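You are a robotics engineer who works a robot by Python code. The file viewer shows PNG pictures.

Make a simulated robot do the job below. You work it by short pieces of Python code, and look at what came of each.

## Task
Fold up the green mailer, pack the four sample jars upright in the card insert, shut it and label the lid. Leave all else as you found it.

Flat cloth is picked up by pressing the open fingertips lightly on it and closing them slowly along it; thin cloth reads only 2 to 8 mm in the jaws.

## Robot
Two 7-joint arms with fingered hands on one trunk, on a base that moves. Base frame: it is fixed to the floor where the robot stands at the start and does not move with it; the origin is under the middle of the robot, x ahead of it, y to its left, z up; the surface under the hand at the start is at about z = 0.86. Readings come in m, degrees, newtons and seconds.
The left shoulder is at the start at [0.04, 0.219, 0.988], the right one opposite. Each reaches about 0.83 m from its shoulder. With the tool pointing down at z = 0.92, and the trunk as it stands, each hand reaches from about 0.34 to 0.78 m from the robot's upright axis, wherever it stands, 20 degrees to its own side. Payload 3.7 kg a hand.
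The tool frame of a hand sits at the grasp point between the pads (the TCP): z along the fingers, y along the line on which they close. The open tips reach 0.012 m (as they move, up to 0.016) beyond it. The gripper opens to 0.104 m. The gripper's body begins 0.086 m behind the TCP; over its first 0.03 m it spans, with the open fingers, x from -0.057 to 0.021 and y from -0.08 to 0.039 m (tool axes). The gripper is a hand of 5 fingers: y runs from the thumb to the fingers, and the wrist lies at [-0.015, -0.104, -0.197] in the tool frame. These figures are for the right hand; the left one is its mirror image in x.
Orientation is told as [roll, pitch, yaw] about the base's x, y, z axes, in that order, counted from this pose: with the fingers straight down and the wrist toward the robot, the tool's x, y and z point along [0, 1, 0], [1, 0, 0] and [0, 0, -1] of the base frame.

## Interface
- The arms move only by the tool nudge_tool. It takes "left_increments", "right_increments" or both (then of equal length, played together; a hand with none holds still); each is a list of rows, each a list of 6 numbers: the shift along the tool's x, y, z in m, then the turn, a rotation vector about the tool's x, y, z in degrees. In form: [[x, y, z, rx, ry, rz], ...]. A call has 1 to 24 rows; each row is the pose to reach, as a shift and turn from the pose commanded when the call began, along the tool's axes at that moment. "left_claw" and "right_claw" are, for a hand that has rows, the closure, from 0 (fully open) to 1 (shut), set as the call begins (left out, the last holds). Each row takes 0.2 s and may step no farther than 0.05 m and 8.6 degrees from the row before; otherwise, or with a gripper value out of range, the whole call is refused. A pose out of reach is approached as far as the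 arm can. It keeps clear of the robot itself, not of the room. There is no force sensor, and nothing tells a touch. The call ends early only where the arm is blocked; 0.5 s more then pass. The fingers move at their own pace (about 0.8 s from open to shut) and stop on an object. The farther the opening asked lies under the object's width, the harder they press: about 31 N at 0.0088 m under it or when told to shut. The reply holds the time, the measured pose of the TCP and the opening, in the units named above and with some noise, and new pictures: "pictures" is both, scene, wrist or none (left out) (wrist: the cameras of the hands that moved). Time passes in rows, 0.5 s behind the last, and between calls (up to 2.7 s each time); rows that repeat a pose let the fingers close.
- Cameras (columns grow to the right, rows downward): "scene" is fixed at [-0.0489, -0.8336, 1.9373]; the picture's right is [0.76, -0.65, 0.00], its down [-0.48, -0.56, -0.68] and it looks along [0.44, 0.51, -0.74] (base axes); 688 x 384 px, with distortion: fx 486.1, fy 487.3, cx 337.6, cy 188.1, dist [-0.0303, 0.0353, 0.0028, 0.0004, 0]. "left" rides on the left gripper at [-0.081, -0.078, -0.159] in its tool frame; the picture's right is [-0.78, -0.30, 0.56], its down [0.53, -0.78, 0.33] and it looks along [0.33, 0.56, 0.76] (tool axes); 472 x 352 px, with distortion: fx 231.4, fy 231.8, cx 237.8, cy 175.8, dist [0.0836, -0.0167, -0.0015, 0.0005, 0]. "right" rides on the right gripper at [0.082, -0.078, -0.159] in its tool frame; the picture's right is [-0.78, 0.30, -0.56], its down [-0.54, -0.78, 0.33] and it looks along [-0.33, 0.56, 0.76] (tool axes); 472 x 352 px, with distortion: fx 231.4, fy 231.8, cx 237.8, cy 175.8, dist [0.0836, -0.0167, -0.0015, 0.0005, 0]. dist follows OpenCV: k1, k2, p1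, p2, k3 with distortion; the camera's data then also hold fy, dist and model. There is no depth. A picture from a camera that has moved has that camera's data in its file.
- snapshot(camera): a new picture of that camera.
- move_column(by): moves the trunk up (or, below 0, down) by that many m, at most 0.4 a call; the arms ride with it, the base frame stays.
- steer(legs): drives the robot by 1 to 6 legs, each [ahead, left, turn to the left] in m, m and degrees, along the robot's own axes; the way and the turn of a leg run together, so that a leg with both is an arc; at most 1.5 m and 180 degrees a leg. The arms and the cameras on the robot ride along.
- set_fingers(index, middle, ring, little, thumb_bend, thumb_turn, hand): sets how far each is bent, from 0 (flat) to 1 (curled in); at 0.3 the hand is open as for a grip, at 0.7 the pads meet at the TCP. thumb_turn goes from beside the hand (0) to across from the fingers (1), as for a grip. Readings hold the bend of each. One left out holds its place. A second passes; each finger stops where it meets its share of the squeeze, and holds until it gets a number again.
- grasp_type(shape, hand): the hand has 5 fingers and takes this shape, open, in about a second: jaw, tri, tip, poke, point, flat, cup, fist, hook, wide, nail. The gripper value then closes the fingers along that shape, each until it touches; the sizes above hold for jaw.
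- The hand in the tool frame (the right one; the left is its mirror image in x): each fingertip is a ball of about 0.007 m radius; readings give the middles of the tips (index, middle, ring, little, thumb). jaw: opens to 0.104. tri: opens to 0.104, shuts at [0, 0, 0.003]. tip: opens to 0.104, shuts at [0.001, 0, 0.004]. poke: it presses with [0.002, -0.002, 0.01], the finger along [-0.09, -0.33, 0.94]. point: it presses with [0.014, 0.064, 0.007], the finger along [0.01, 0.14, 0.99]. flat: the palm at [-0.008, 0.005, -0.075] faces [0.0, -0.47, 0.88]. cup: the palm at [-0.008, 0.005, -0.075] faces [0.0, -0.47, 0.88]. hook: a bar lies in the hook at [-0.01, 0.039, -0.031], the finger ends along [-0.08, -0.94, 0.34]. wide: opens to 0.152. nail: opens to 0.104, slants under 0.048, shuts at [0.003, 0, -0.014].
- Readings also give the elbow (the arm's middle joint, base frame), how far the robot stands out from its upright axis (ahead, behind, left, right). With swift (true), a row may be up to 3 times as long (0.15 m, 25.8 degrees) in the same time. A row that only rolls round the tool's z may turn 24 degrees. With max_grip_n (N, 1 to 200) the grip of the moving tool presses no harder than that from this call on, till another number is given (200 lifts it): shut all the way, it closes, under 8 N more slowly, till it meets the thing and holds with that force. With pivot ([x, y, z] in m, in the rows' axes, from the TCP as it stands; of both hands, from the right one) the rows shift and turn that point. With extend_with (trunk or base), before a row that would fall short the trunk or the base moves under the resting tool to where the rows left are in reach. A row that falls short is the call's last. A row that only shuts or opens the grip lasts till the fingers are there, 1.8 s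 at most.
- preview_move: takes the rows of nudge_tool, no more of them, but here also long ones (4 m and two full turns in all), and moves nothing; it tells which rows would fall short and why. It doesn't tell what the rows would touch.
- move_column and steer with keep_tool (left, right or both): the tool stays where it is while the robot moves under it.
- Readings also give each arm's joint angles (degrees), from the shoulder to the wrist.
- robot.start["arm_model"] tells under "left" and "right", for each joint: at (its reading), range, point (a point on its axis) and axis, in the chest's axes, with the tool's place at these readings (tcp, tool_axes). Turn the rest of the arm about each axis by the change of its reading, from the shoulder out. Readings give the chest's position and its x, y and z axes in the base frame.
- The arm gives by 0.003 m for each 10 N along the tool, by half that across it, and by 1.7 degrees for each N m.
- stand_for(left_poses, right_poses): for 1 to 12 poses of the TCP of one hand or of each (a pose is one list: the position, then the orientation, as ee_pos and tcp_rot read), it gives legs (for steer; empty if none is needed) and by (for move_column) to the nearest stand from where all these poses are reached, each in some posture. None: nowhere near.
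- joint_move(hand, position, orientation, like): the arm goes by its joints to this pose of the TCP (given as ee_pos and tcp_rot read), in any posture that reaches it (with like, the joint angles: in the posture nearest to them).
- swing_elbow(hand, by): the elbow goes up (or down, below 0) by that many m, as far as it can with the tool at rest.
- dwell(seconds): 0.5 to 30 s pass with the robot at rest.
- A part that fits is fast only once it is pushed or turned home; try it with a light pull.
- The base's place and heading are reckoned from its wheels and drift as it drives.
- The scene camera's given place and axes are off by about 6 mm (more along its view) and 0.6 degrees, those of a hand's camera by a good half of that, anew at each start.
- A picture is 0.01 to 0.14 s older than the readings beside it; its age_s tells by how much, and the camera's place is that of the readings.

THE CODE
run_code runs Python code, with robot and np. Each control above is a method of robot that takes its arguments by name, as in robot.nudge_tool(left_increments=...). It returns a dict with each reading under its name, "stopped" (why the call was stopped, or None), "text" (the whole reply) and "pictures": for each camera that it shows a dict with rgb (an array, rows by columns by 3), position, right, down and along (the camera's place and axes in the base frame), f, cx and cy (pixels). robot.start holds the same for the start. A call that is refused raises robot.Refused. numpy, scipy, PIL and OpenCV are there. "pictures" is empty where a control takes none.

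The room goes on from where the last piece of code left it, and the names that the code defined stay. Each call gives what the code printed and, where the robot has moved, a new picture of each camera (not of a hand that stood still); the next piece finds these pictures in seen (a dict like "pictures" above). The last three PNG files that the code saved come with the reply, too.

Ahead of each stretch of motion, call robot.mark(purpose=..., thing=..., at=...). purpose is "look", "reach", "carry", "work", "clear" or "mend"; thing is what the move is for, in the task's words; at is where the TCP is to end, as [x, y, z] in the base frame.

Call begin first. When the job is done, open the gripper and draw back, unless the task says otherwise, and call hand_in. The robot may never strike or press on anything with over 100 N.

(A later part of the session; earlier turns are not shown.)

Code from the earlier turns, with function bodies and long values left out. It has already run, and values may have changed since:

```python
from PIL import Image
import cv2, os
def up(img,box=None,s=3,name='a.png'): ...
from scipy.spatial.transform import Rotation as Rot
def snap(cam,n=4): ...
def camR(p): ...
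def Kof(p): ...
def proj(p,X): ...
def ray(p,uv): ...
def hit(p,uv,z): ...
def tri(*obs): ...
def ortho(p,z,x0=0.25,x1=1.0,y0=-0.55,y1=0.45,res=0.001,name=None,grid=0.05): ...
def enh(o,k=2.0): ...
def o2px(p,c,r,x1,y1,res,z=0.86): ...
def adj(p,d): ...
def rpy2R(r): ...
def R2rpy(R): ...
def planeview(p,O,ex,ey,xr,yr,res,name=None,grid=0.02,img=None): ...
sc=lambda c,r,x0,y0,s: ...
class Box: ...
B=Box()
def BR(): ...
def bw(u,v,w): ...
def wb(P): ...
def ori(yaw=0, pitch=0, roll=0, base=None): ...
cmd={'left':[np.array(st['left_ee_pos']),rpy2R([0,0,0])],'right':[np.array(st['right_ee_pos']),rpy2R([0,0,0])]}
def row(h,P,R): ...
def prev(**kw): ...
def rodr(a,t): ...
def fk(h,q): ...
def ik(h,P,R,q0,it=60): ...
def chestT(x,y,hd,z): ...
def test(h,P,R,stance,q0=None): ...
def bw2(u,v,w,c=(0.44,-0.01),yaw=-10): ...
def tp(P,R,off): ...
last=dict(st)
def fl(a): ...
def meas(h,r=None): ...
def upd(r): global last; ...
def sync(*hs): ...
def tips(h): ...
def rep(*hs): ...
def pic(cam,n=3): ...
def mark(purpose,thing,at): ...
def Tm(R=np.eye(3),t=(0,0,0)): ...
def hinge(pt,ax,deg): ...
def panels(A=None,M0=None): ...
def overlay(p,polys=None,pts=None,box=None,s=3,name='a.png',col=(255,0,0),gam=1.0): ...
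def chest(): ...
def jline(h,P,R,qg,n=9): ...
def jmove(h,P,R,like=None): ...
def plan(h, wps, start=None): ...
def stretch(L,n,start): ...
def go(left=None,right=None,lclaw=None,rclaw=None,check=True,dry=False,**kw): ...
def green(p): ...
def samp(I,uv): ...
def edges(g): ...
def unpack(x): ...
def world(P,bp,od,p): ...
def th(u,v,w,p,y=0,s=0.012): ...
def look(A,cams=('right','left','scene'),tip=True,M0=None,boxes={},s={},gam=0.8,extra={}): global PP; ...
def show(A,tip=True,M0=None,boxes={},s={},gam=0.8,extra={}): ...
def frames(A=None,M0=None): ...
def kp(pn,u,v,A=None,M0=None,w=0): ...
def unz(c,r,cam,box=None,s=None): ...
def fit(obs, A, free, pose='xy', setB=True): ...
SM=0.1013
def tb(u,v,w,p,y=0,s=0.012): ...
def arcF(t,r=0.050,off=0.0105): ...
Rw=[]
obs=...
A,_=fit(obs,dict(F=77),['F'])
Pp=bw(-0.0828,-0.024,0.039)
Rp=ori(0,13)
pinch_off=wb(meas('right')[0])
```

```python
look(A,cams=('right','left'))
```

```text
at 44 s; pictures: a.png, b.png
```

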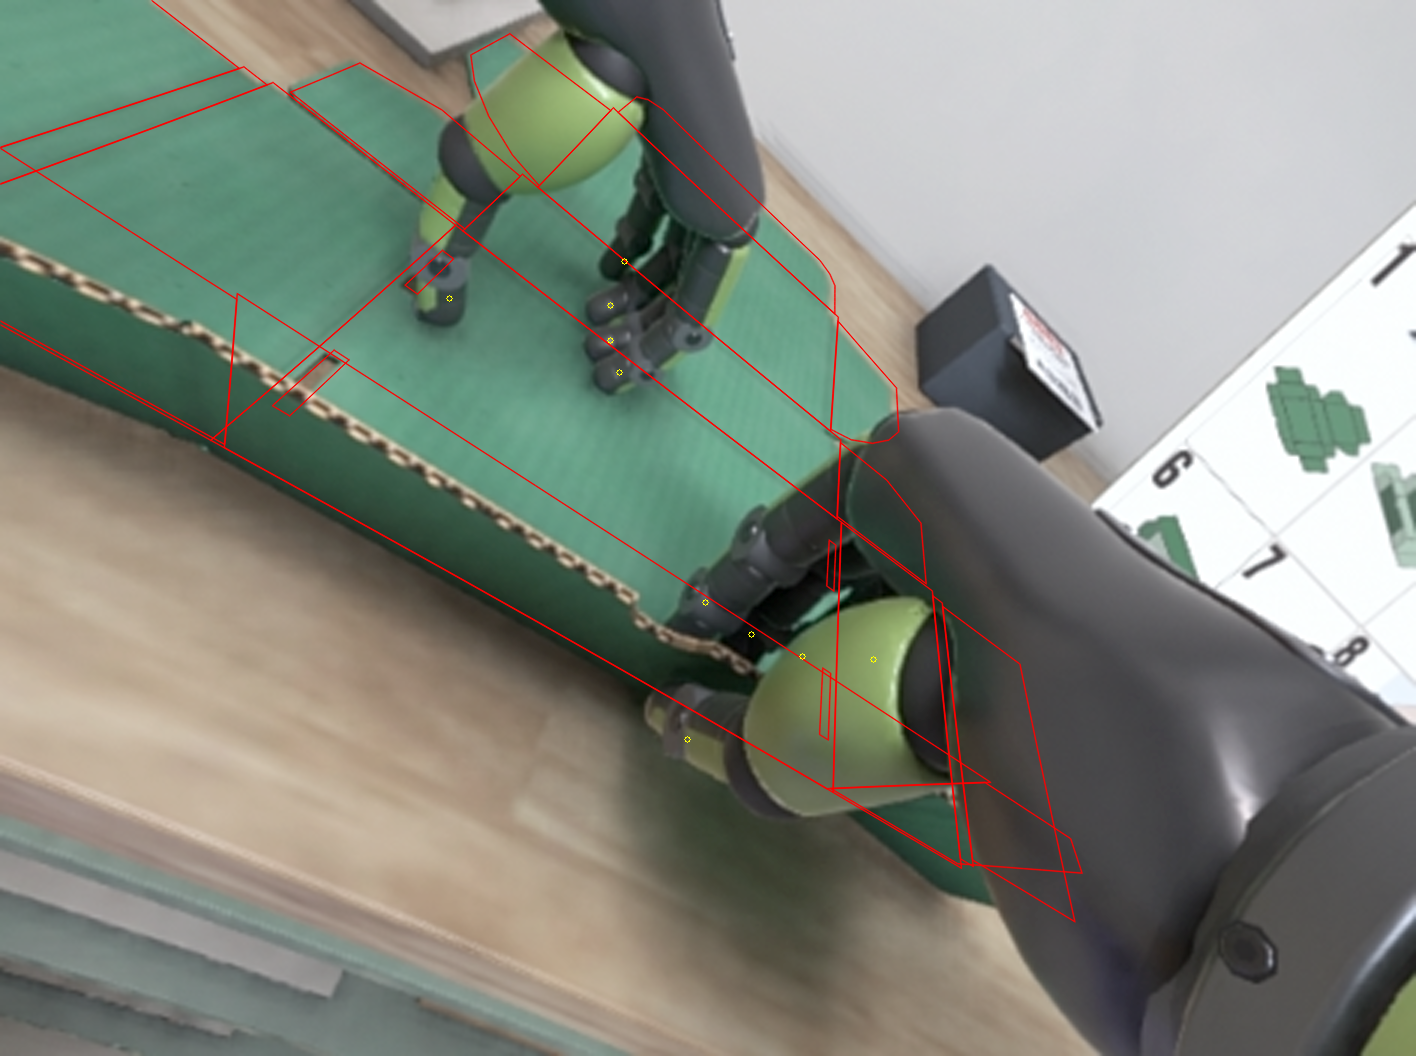

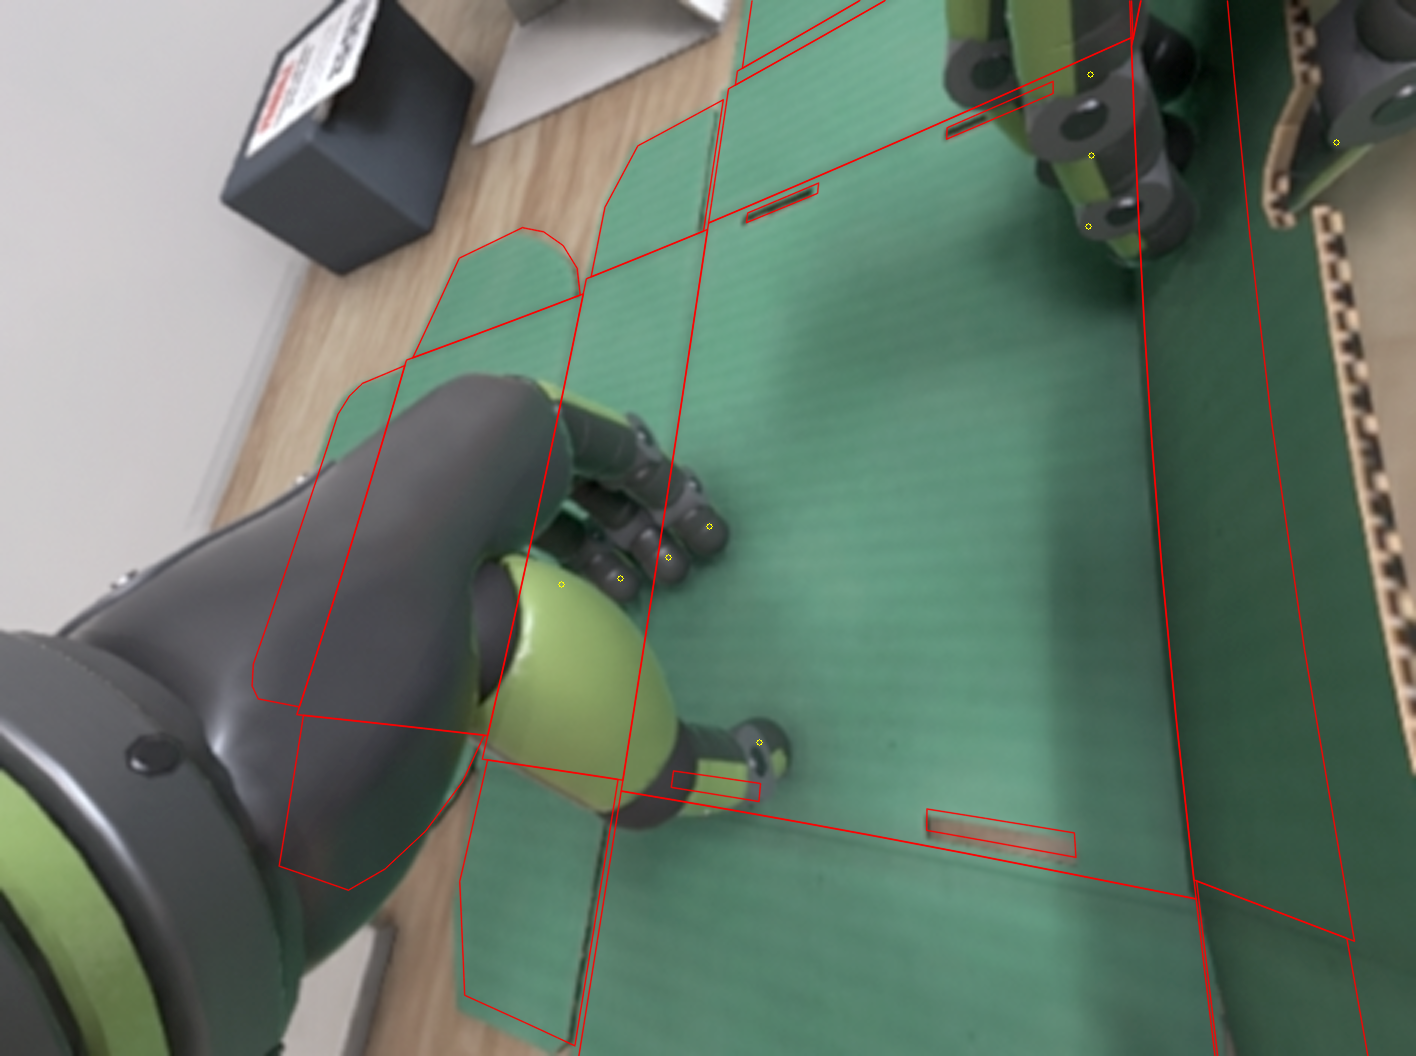

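```python
Bold=(B.c.copy(),B.yaw)
def bwx(c,yaw,u,v,w): return np.r_[c[0],c[1],0.8611]+Rot.from_euler('z',yaw,degrees=True).as_matrix()@np.array([u,v,w])
cN=(0.443,-0.035);yN=-3.5
Ls=bwx(cN,yN,0.135,0.33,0.075);RLs=ori(-80,15,base=yN)
Lw=[(cmd['left'][0]+[0,0,0.035],cmd['left'][1],2),(bw(0.02,0.15,0.13),ori(-68,5),4),(bw(0.01,0.28,0.12),ori(-72,10),4),(Ls,RLs,4)]
Rw=[(cmd['right'][0],cmd['right'][1],2),(bw(-0.095,-0.024,0.055),ori(0,11),2),(bw(-0.15,-0.022,0.115),ori(0,6),5),(bwx(cN,yN,-0.076,-0.024,0.149),ori(0,4,base=yN),5)]
go(left=Lw,right=Rw,dry=True)
mark('carry','green mailer',Rw[-1][0])
go(left=Lw,right=Rw)
B.c=np.r_[cN,0.8611];B.yaw=yN
look(None)
```

```text
14 rows every row is in reach
left fingertips at the last pose, as now bent (base frame): [[0.596, 0.25, 0.944], [0.613, 0.253, 0.943], [0.63, 0.255, 0.947], [0.644, 0.258, 0.959], [0.596, 0.315, 0.927]]
right fingertips at the last pose, as now bent (base frame): [[0.371, -0.049, 1.005], [0.37, -0.066, 1.005], [0.369, -0.082, 1.009], [0.37, -0.098, 1.023], [0.355, -0.054, 1.005]]
left tcp [0.5985 0.285  0.9383] box [0.0133 0.3392 0.0772] err mm [ 0.8 -1.1  2.2] deg [-0.2 -0.  -0. ] gap 0.0517 bend [0.5, 0.5, 0.5, 0.5, 0.5, 1.0] q [ 81  31 -48  20 104 -92 -85]
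right tcp [ 0.3658 -0.0533  1.01  ] box [-0.1715 -0.0274  0.1489] err mm [-0.   1.  -0.1] deg [-0.   0.2 -0.3] gap 0.0 bend [0.7, 0.71, 0.72, 0.72, 0.69, 1.0] q [ 89  33 -72 121  57 -97  74]
at 48 s; pictures: scene, right, left, a.png, b.png, c.png
```

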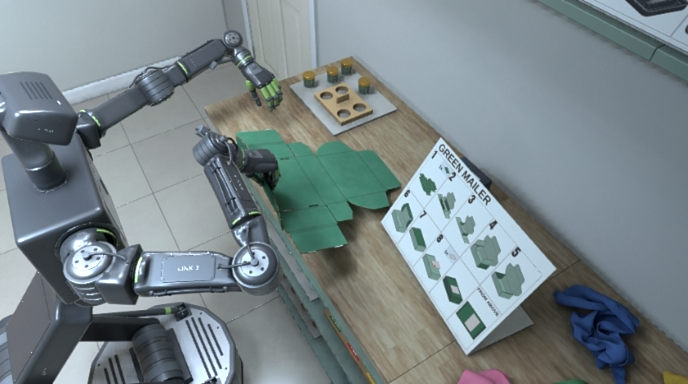

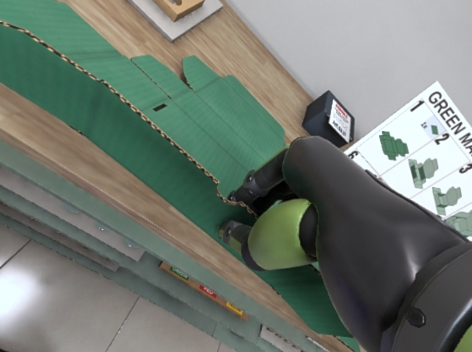

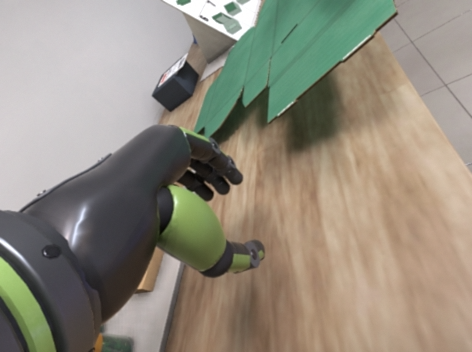

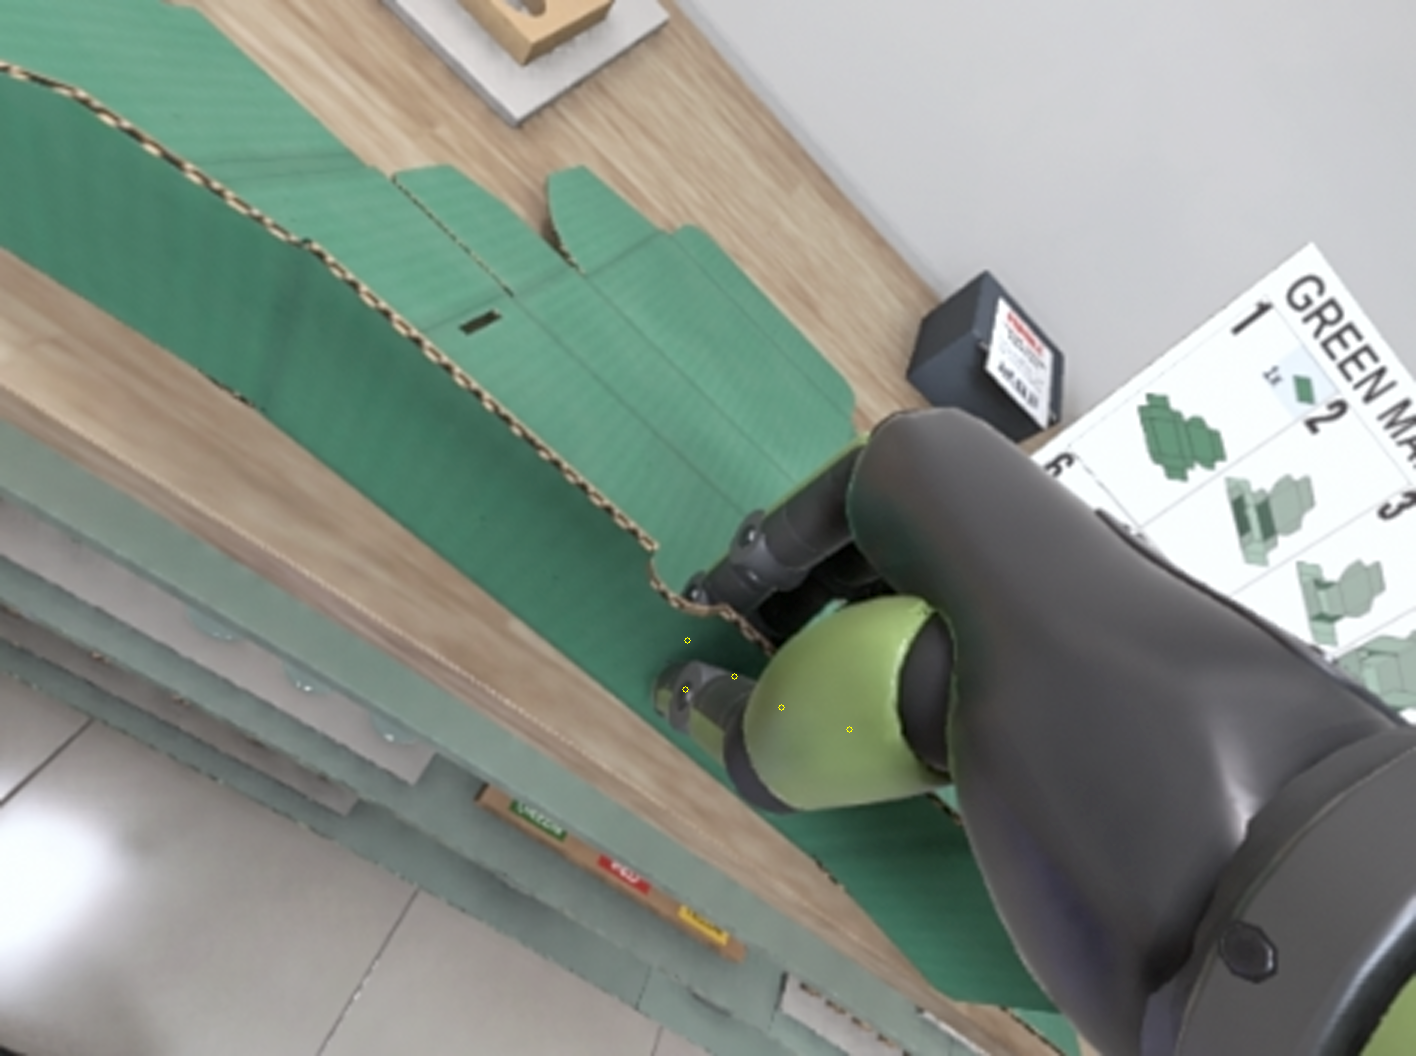

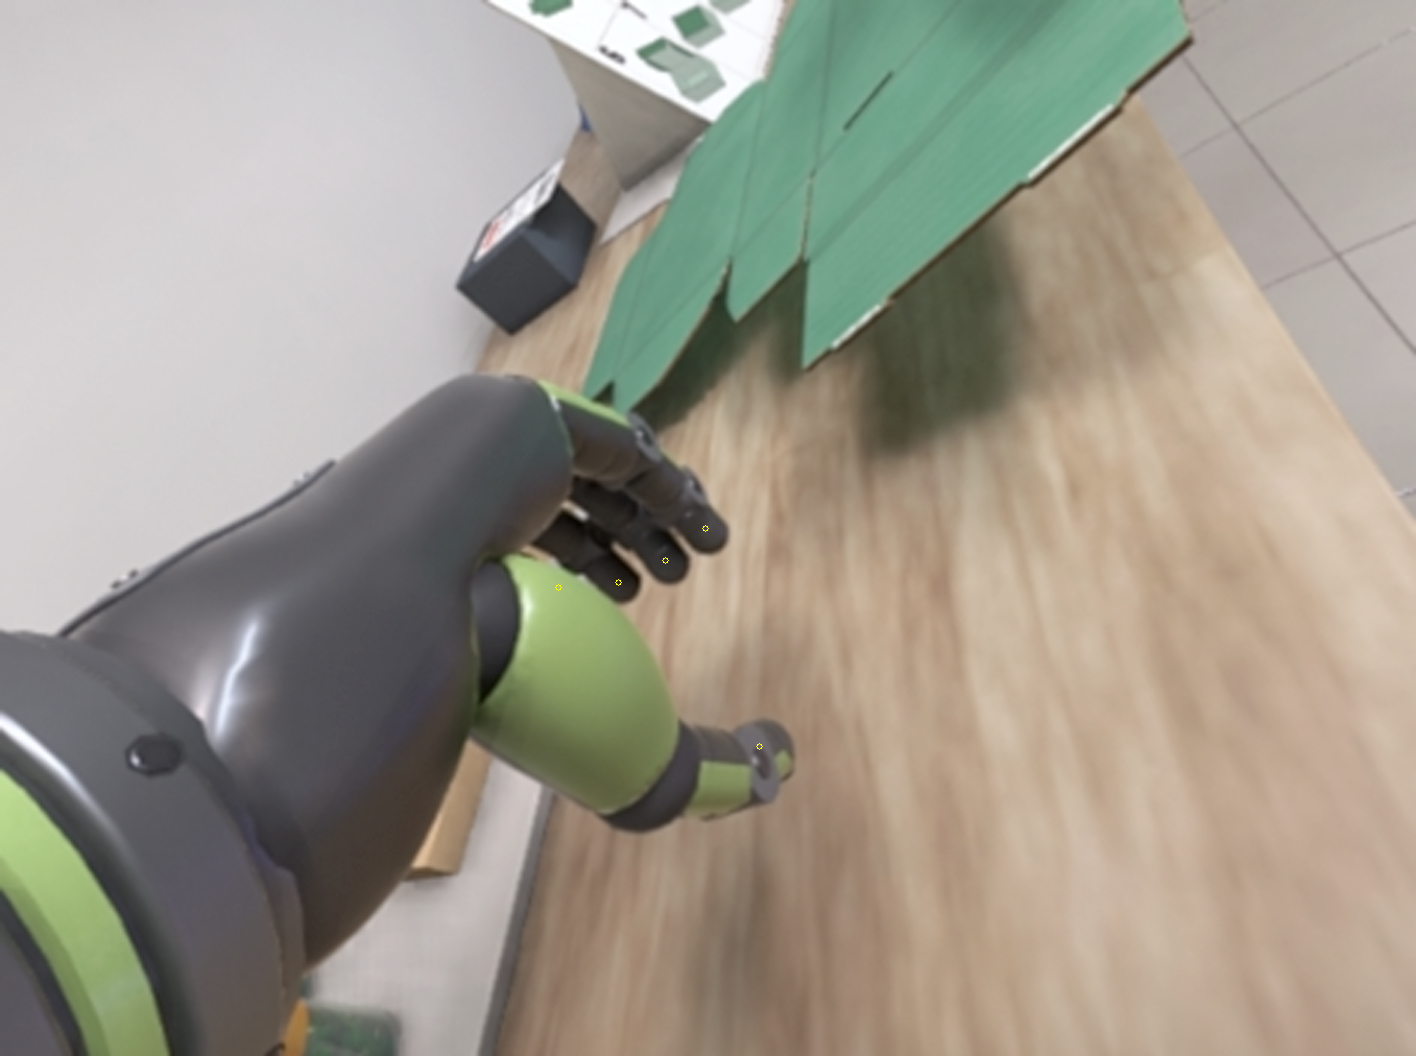

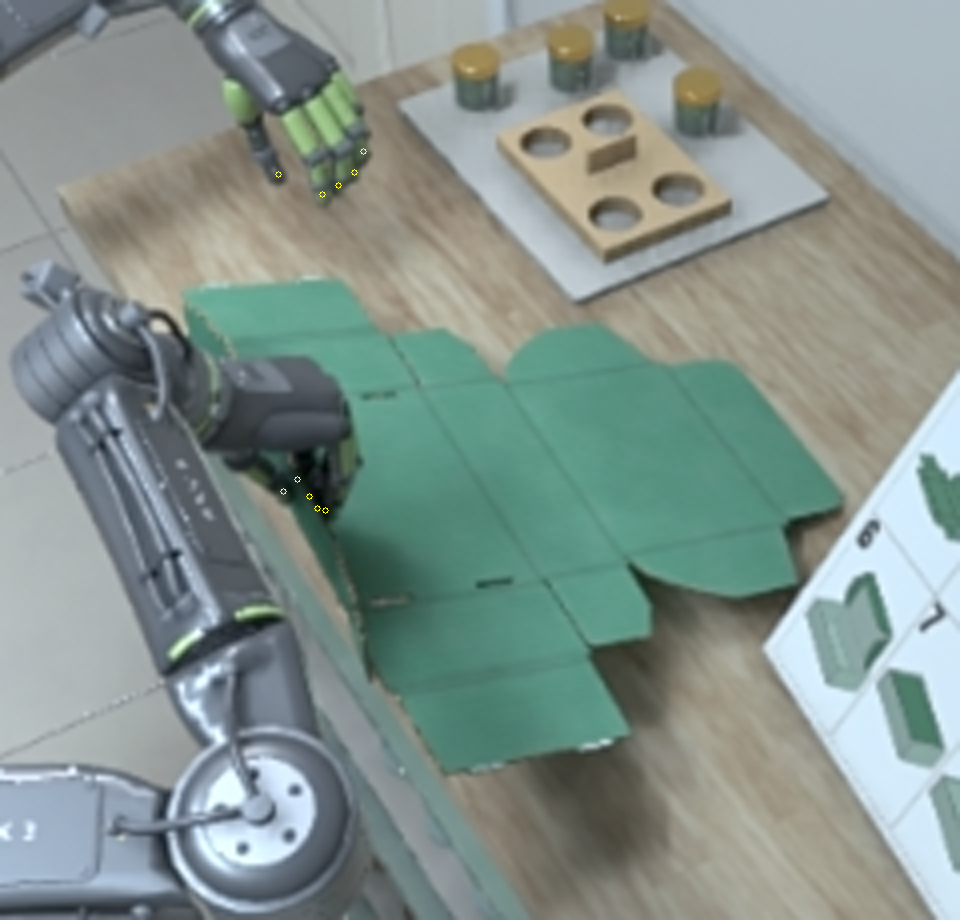

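```python
obs=[('left','iL',0.0667,0.2481,(803,366)),('left','iL',-0.0667,0.2481,(1189,36)),('left','eKL',0.1218,0.1714,(734,320)),('left','base',0.052,SM,(846,128)),('left','base',0.0231,SM,(891,74)),
('right','base',0.052,SM,(496,316)),('right','base',0.0231,SM,(463,330)),('right','eKL',0.1218,0.1714,(450,166)),('right','fL',0.252,0.155,(583,166)),('right','F',-0.1383,0.011,(657,543)),('right','F',-0.1383,0.1046,(310,240)),
('scene','iR',-0.0667,-0.2481,(443,770)),('scene','iR',0.0667,-0.2481,(629,735)),('scene','iL',0.0667,0.2481,(341,280)),('scene','fR',0.252,-0.155,(797,583)),('scene','eKR',0.1218,-0.1714,(650,634))]
B.c[2]+=0.09
A6,M6=fit(obs,dict(F=76),['F','K','lid'],pose='6d');B.c[2]=0.8611
for n,u,v in (('base',-0.0715,0),('K',0.0715,0.1),('K',0.1395,0.1),('eKL',0.12,0.171),('eKL',0.074,0.171),('fL',0.2,0.155),('tuck',0.338,0),('iL',0.0667,0.248)): print(n,u,v,np.round(wb(kp(n,u,v,A6,M6)),3))
mark('reach','back wall of the mailer',cmd['left'][0])
upd(robot.grasp_type(shape='flat',hand='left'));print(last['left_fingertips'],last['left_bend']);rep('left')
look(A6,M0=M6,cams=('left','scene'),boxes={'scene':(190,30,430,260)})
```

```text
d [ -5.2 -13.  -11.2  -2.9  -1.2  16.9] {'F': 72.9, 'K': 3.2, 'lid': -0.9} res [1.8 0.8 0.7 0.6 0.8 1.3 0.5 0.7 0.5 0.4 0.8 1.1 0.9 0.9 0.9 0.4]
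base -0.0715 0 [-0.072  0.     0.108]
K 0.0715 0.1 [0.082 0.072 0.064]
K 0.1395 0.1 [0.146 0.059 0.048]
eKL 0.12 0.171 [0.141 0.132 0.051]
eKL 0.074 0.171 [0.097 0.141 0.062]
fL 0.2 0.155 [0.214 0.102 0.032]
tuck 0.338 0 [ 0.316 -0.077  0.   ]
iL 0.0667 0.248 [0.105 0.218 0.063]
[[-0.0104, 0.0943, -0.0222], [0.0114, 0.1043, -0.0186], [0.0322, 0.094, -0.0201], [0.0534, 0.0721, -0.0317], [-0.0453, 0.0531, -0.0455]] [0.02, 0.02, 0.02, 0.08, 0.34, 0.18]
left tcp [0.5972 0.2836 0.938 ] box [0.1345 0.3274 0.0769] err mm [-0.5 -2.6  1.9] deg [-0.3 -0.1  0.1] gap 0.0959 bend [0.02, 0.02, 0.02, 0.08, 0.34, 0.18] q [ 81  31 -48  21 104 -92 -85]
at 48 s; pictures: scene, left, a.png, b.png
```

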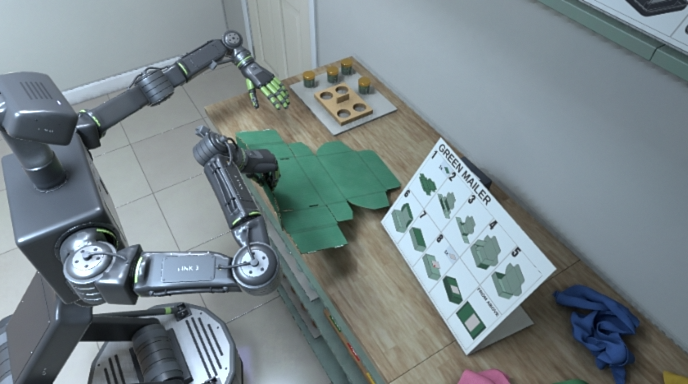

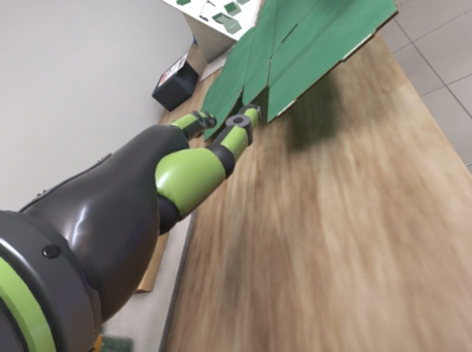

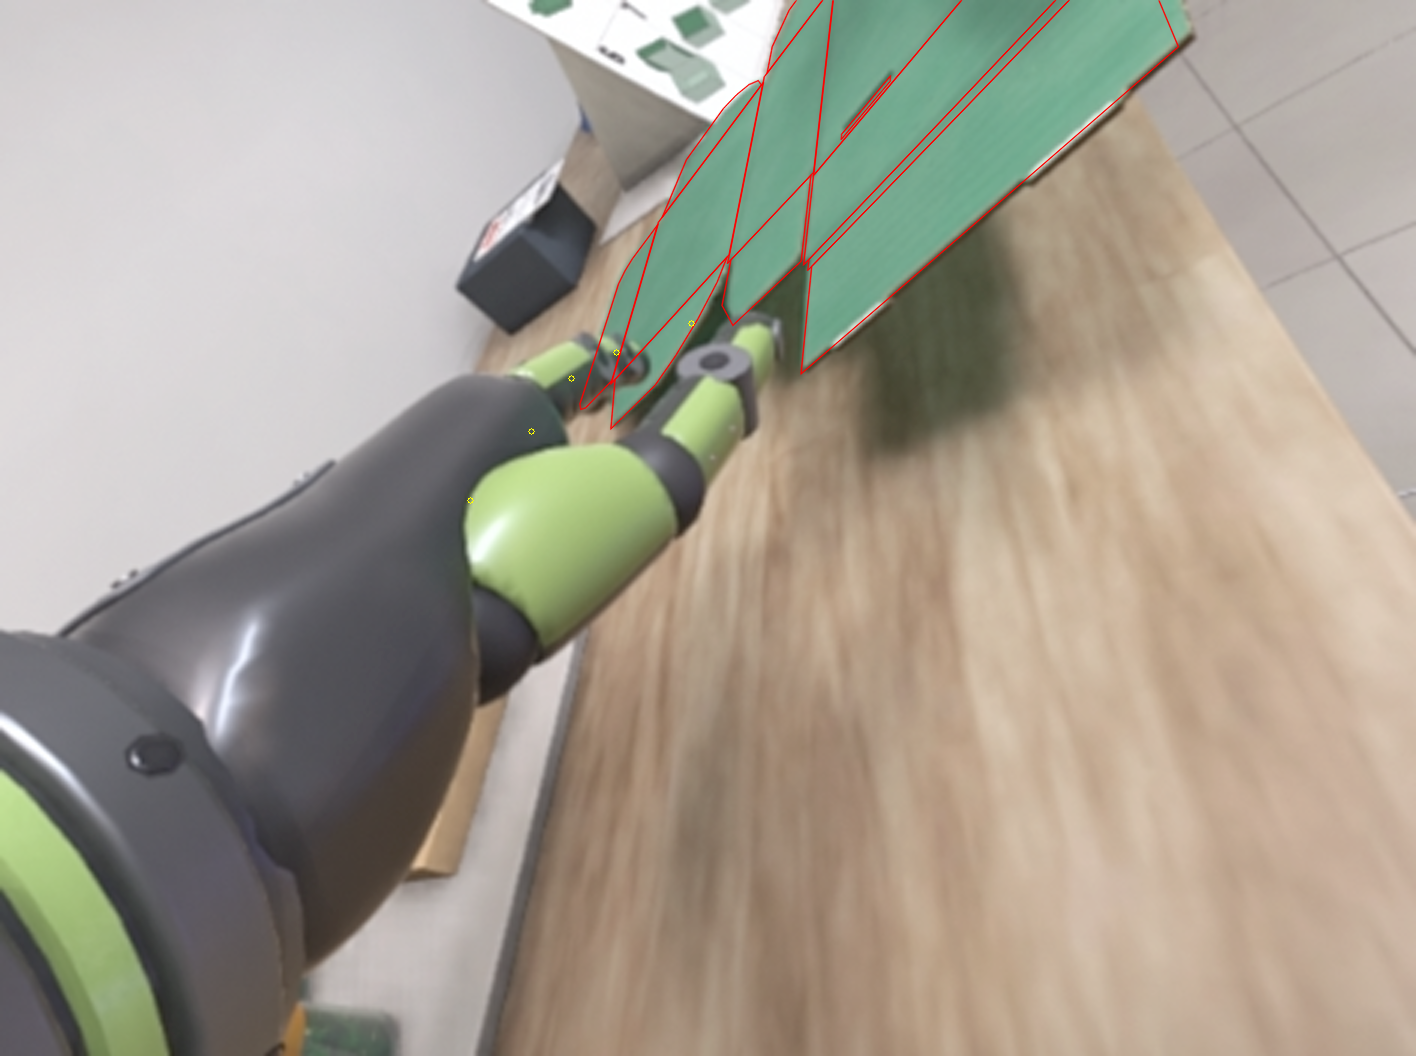

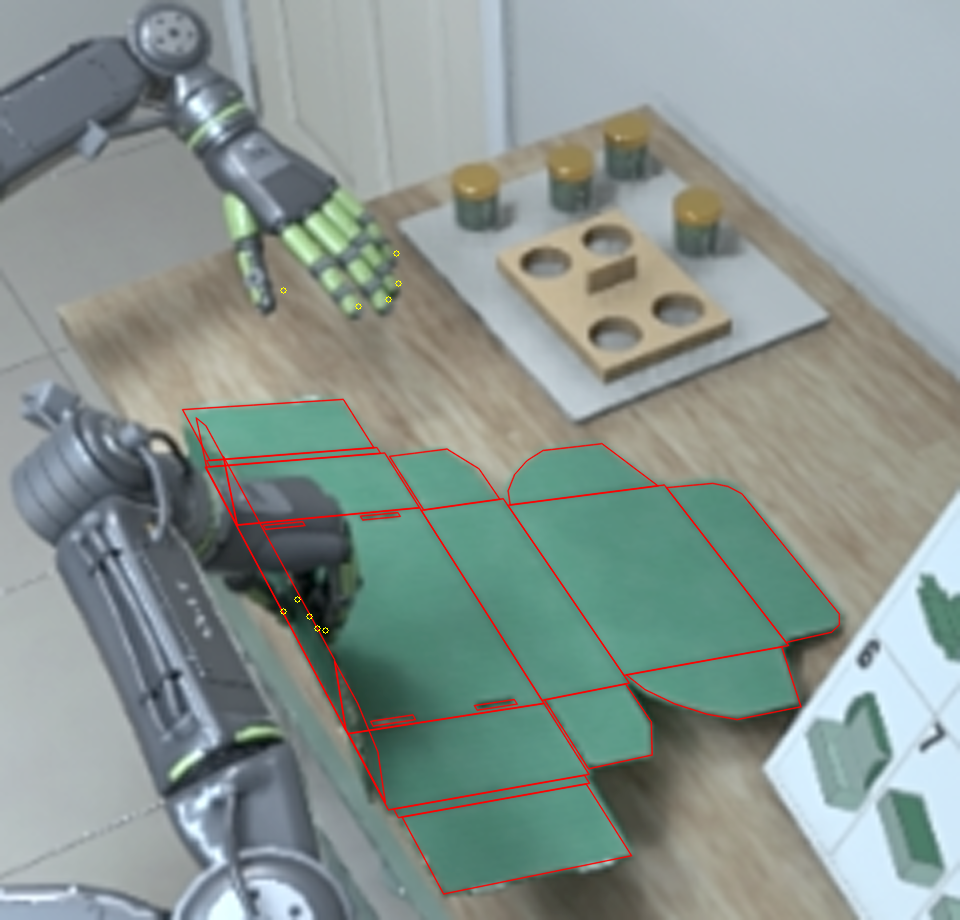

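```python
Pl,Rl=meas('left')
for nm,a,b in (('thumb tip',(757,330),(264,303)),('thumb IP',(715,362),(255,278)),('thumb mcp',(665,478),(245,243)),('bulb',(570,520),(238,215)),('index',(632,362),(354,308))):
    X,e=tri((PP['left'],unz(*a,'left')),(PP['scene'],unz(*b,'scene',(190,30))));print(nm,np.round(Rl.T@(X-Pl),4),e)
print(prev(left=[tuple(cmd['left'])]))
```

```text
thumb tip [-0.0585  0.043  -0.0389] [array([ 0.9, -0.1]), array([ 0.2, -0.2])]
thumb IP [-0.05    0.0277 -0.0534] [array([ 1.3, -0.1]), array([ 0.2, -0.2])]
thumb mcp [-0.0334 -0.002  -0.0676] [array([-2.4,  0.2]), array([-0.2,  0.4])]
bulb [-0.0239 -0.0137 -0.0858] [array([-1.5,  0.1]), array([-0.1,  0.2])]
index [-0.0123  0.0898 -0.0193] [array([-0.9,  0.1]), array([-0.2,  0.2])]
every row is in reach
left fingertips at the last pose, as now bent (base frame): [[0.597, 0.199, 0.984], [0.62, 0.19, 0.983], [0.64, 0.202, 0.983], [0.658, 0.23, 0.988], [0.557, 0.24, 0.996]]
at 48 s; pictures: scene
```

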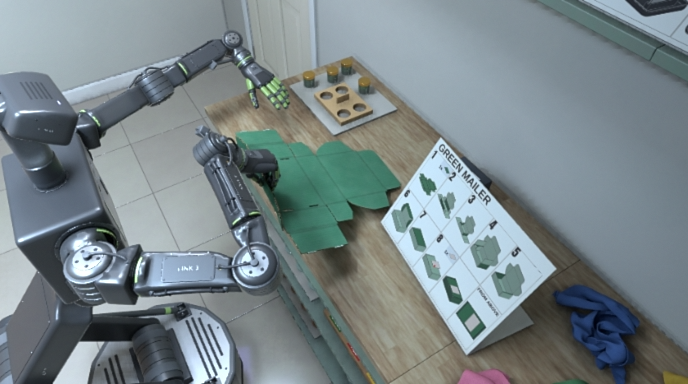

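```python
def chain(pts,rs,n=4):
    o=[]
    for i in range(len(pts)-1):
        for t in np.linspace(0,1,n,endpoint=(i==len(pts)-2)): o.append(np.r_[np.array(pts[i])*(1-t)+np.array(pts[i+1])*t,rs[i]*(1-t)+rs[i+1]*t])
    return o
def handmodel(h,shape):
    # right-hand tool coords; shape: claw value or 'flat'
    S={}
    mcp=[(0.007,0.033,-0.068),(-0.011,0.034,-0.071),(-0.029,0.033,-0.073),(-0.046,0.03,-0.078)]
    if shape=='flat':
        S['thumb']=chain([(0.005,-0.025,-0.093),(0.017,-0.015,-0.078),(0.03,0.0,-0.062),(0.046,0.027,-0.048),(0.056,0.043,-0.038)],[0.016,0.018,0.011,0.009,0.0075])
        tp_=[(0.012,0.095,-0.019),(-0.0114,0.106,-0.017),(-0.033,0.096,-0.018),(-0.054,0.074,-0.03)]
        for n,m,t in zip(('index','middle','ring','little'),mcp,tp_): S[n]=chain([m,(np.array(m)+t)/2+[0,0.003,-0.003],t],[0.0105,0.009,0.0072])
    else:
        c=shape;L=lambda a,b:np.array(a)*(1-c)+np.array(b)*c
        S['thumb']=chain([(0.004,-0.022,-0.095),L((0.003,-0.031,-0.07),(0.003,-0.023,-0.068)),L((0.001,-0.046,-0.046),(0.001,-0.026,-0.044)),L((0,-0.057,-0.014),(0,-0.015,-0.012)),L((0,-0.06,0.004),(0,-0.007,0.006))],[0.016,0.017,0.011,0.009,0.0072])
        for n,m,x,dz in zip(('index','middle','ring','little'),mcp,(0.006,-0.011,-0.028,-0.043),(0,0.0005,-0.003,-0.017)):
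            S[n]=chain([m,L((x,0.052,-0.034+dz*0.6),(x,0.031,-0.029+dz*0.6)),L((x,0.058,-0.011+dz),(x,0.016,-0.008+dz)),L((x,0.059,0.005+dz),(x,0.006,0.007+dz))],[0.0105,0.009,0.008,0.0072])
    S['palm']=[np.r_[x,y,z,0.0155] for x in (0.007,-0.01,-0.026,-0.042) for y,z in ((0.029,-0.076),(0.012,-0.087),(-0.005,-0.097),(-0.022,-0.107),(-0.039,-0.117))]+[np.r_[x,-0.055,-0.115,0.018] for x in (0,-0.03)]
    S['wrist']=[np.r_[-0.015,-0.065,-0.145,0.036],np.r_[-0.015,-0.104,-0.197,0.05]]
    S['cam']=[np.r_[0.086,-0.085,-0.168,0.022]]
    S={k:np.array(v) for k,v in S.items()}
    if h=='left':
        for v in S.values(): v[:,0]*=-1
    return S
def polyd(Q,X):
    e1=Q[1]-Q[0];e1/=np.linalg.norm(e1);n=np.cross(Q[1]-Q[0],Q[2]-Q[0]);n/=np.linalg.norm(n);e2=np.cross(n,e1)
    q=np.c_[(Q-Q[0])@e1,(Q-Q[0])@e2];x=np.c_[(X-Q[0])@e1,(X-Q[0])@e2];h=(X-Q[0])@n
    dmin=np.full(len(X),9.);ins=np.ones(len(X),bool)
    for i in range(len(q)):
        a,b=q[i],q[(i+1)%len(q)];t=np.clip((x-a)@(b-a)/((b-a)@(b-a)),0,1);dmin=np.minimum(dmin,np.linalg.norm(x-a-t[:,None]*(b-a),axis=1))
        ins&=((b-a)[0]*(x-a)[:,1]-(b-a)[1]*(x-a)[:,0])>=-1e-9
    return np.where(ins,np.abs(h),np.hypot(h,dmin))
def midpanels(A,M0=None):
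    Fr=frames(A,M0);return {n:Q-0.0015*Fr[n][:3,2] for n,Q in panels(A,M0).items() if not n.startswith('slot')}
ZT=0.858
def hworld(h,shape,P,R): return {k:np.c_[P+v[:,:3]@R.T,v[:,3]] for k,v in handmodel(h,shape).items()}
def clear(h,shape,P,R,A,M0=None,lim=0.008,other=None):
    out=[];pn=midpanels(A,M0) if A is not None else {}
    for k,v in hworld(h,shape,P,R).items():
        for n,Q in pn.items():
            d=(polyd(Q,v[:,:3])-v[:,3]-0.0015);j=d.argmin()
            if d[j]<lim: out.append((round(float(d[j])*1000),k+str(j),n))
        dx=(0.398+0.172*v[:,1]-v[:,0])*0.9855;dz=v[:,2]-ZT
        d=np.where(dx<0,dz,np.where(dz<0,dx,np.hypot(dx,dz)))-v[:,3];j=d.argmin()
        if d[j]<lim: out.append((round(float(d[j])*1000),k+str(j),'table'))
        if other is not None:
            for n,o in other.items():
                d=np.linalg.norm(v[:,None,:3]-o[None,:,:3],axis=2)-v[:,None,3]-o[None,:,3]
                if d.min()<max(lim,0.015): out.append((round(float(d.min())*1000),k,'other '+n))
    return sorted(out)
def drawhand(p,Ws,name,box=None,s=3,polys=None):
    overlay(p,polys,box=box,s=s,name=name,gam=0.7);o=np.array(Image.open(name));x0,y0=(box or (0,0))[:2]
    for W in Ws:
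        for k,v in W.items():
            for q in v:
                c=(proj(p,q[:3])-[x0,y0]+0.5)*s-0.5;dd=(q[:3]-p['position'])@camR(p)[2]
                if np.isfinite(c).all() and dd>0.05: cv2.circle(o,(int(c[0]),int(c[1])),int(q[3]/dd*p['f']*s),(255,255,0),1,cv2.LINE_AA)
    Image.fromarray(o).save(name)
drawhand(PP['left'],[hworld('left','flat',*meas('left'))],'a.png',box=(0,80,320,352),s=3)
drawhand(PP['scene'],[hworld('left','flat',*meas('left')),hworld('right',1,*meas('right'))],'b.png',box=(185,25,315,200),s=6)
Pr,Rr=meas('right');Grip=np.linalg.inv(Tm(Rr,Pr))@M6
def blankpose(hh,roll,c=cN,yaw=yN,slope=None):
    fc=bwx(c,yaw,-0.0715,0,hh)
    def mk(sl):
        R=Rot.from_euler('z',yaw,degrees=True).as_matrix()@Rot.from_euler('y',sl,degrees=True).as_matrix()@Rot.from_euler('x',roll,degrees=True).as_matrix()
        return Tm(R,fc+R@np.array([0.0715,0,0]))
    if slope is not None: return mk(slope)
    for sl in np.arange(0,40,0.2):
        if min(Q[:,2].min() for Q in panels(A6,mk(sl)).values())<0.8611: break
    return mk(sl)
M1=blankpose(0.135,13);H1=M1@np.linalg.inv(Grip);print(np.round(H1[:3,3],3),np.round(R2rpy(H1[:3,:3])))
TF=np.array([-0.056,0.043,-0.038])
def lf(u,v,w,y,p,s=0.012,r=0):
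    R=ori(y,p,r);return (tp(bw(u,v,w),R,TF),R,s)
Lw=[lf(0.115,0.24,0.05,-66,18,0.025),lf(0.118,0.2,0.022,-66,20,0.02),lf(0.126,0.088,0.018,-66,20,0.02)]
for P,R in plan('left',Lw): print(np.round(wb(P),3),clear('left','flat',P,R,A6,M1,0.012))
go(left=Lw,right=[(H1[:3,3],H1[:3,:3])],dry=True);
```

```text
[ 0.369 -0.063  1.031] [14. -4.  2.]
[0.14  0.32  0.056] []
[0.145 0.31  0.038] []
[0.149 0.3   0.019] []
[0.154 0.289 0.001] []
[ 0.156  0.276 -0.009] []
[ 0.157  0.262 -0.019] []
[ 0.158  0.248 -0.028] []
[ 0.159  0.229 -0.029] []
[ 0.161  0.21  -0.03 ] []
[ 0.162  0.192 -0.03 ] []
[ 0.163  0.173 -0.031] []
[ 0.165  0.154 -0.032] []
[ 0.166  0.136 -0.032] []
13 rows every row is in reach
left fingertips at the last pose, as now bent (base frame): [[0.636, 0.009, 0.884], [0.66, 0.007, 0.884], [0.676, 0.023, 0.884], [0.687, 0.054, 0.886], [0.586, 0.041, 0.892]]
right fingertips at the last pose, as now bent (base frame): [[0.374, -0.056, 1.028], [0.373, -0.074, 1.025], [0.371, -0.089, 1.024], [0.37, -0.107, 1.033], [0.362, -0.062, 1.028]]
at 48 s; pictures: scene, a.png, b.png
```

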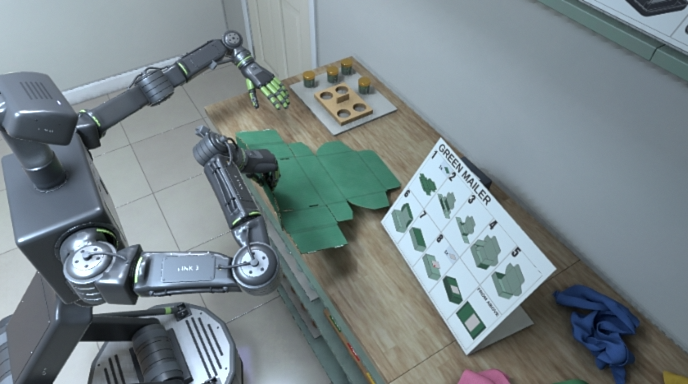

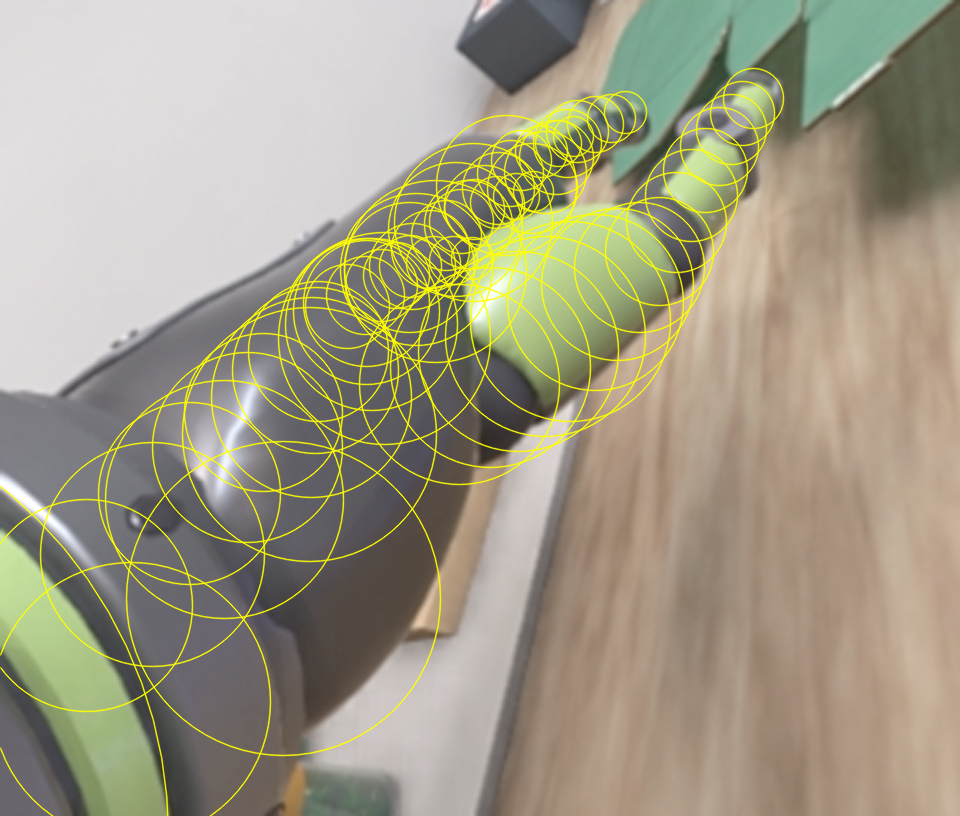

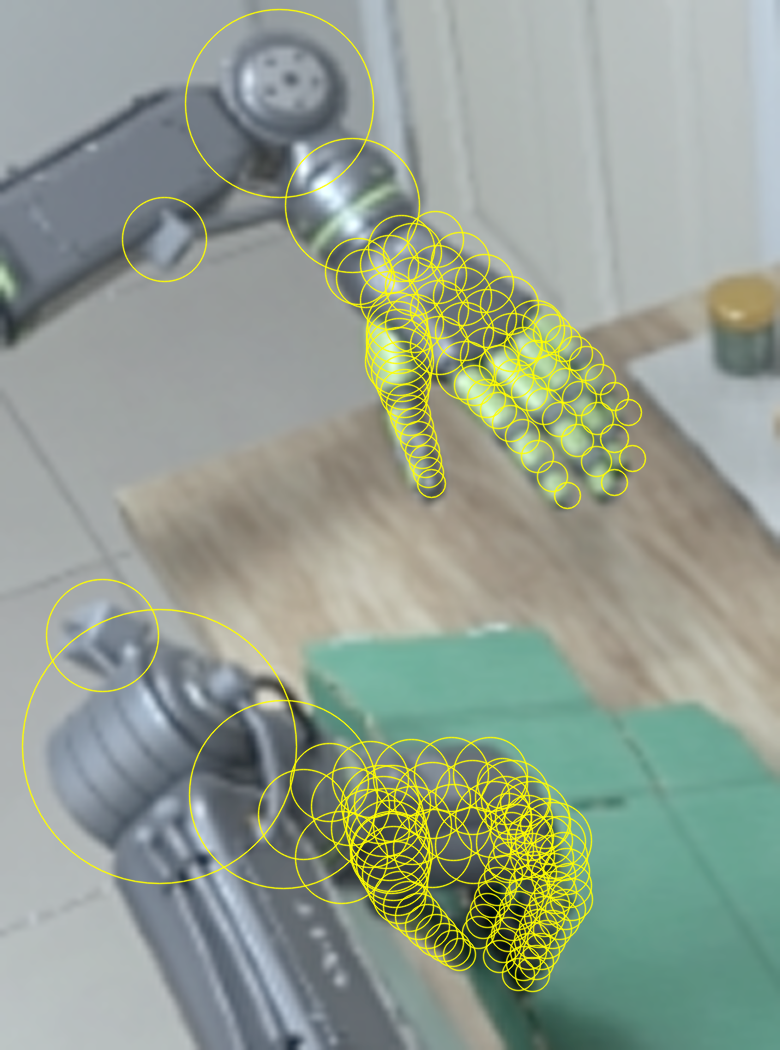

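```python
mark('reach','back wall of the mailer',Lw[1][0])
go(left=[(Lw[0][0],Lw[0][1],6),(Lw[1][0],Lw[1][1],3)],right=[(H1[:3,3],H1[:3,:3],5),(H1[:3,3],H1[:3,:3],4)])
print(last['left_fingertips'],last['left_bend'])
look(A6,M0=M1,boxes={'scene':(190,50,430,280)})
```

```text
left tcp [0.6178 0.1998 0.8358] box [ 0.1601  0.245  -0.0253] err mm [ 2.1 -2.8  3.1] deg [-0.2 -0.3 -0. ] gap 0.0 bend [0.0, 0.0, 0.0, 0.0, 0.7, 0.0] q [ 63  30 -46  39 106 -64 -73]
right tcp [ 0.369  -0.0655  1.0303] box [-0.072  -0.035   0.1692] err mm [ 0.3 -2.5 -0.2] deg [-0.1 -0.  -0.3] gap 0.0 bend [0.7, 0.71, 0.71, 0.72, 0.69, 1.0] q [ 83  42 -63 120  66 -82  66]
[[-0.0127, 0.0967, -0.0237], [0.0107, 0.1062, -0.02], [0.0333, 0.0978, -0.0236], [0.0553, 0.0762, -0.0362], [-0.0417, 0.0575, -0.0468]] [0.0, 0.0, 0.0, 0.0, 0.7, 0.0]
at 52 s; pictures: scene, right, left, a.png, b.png, c.png
```

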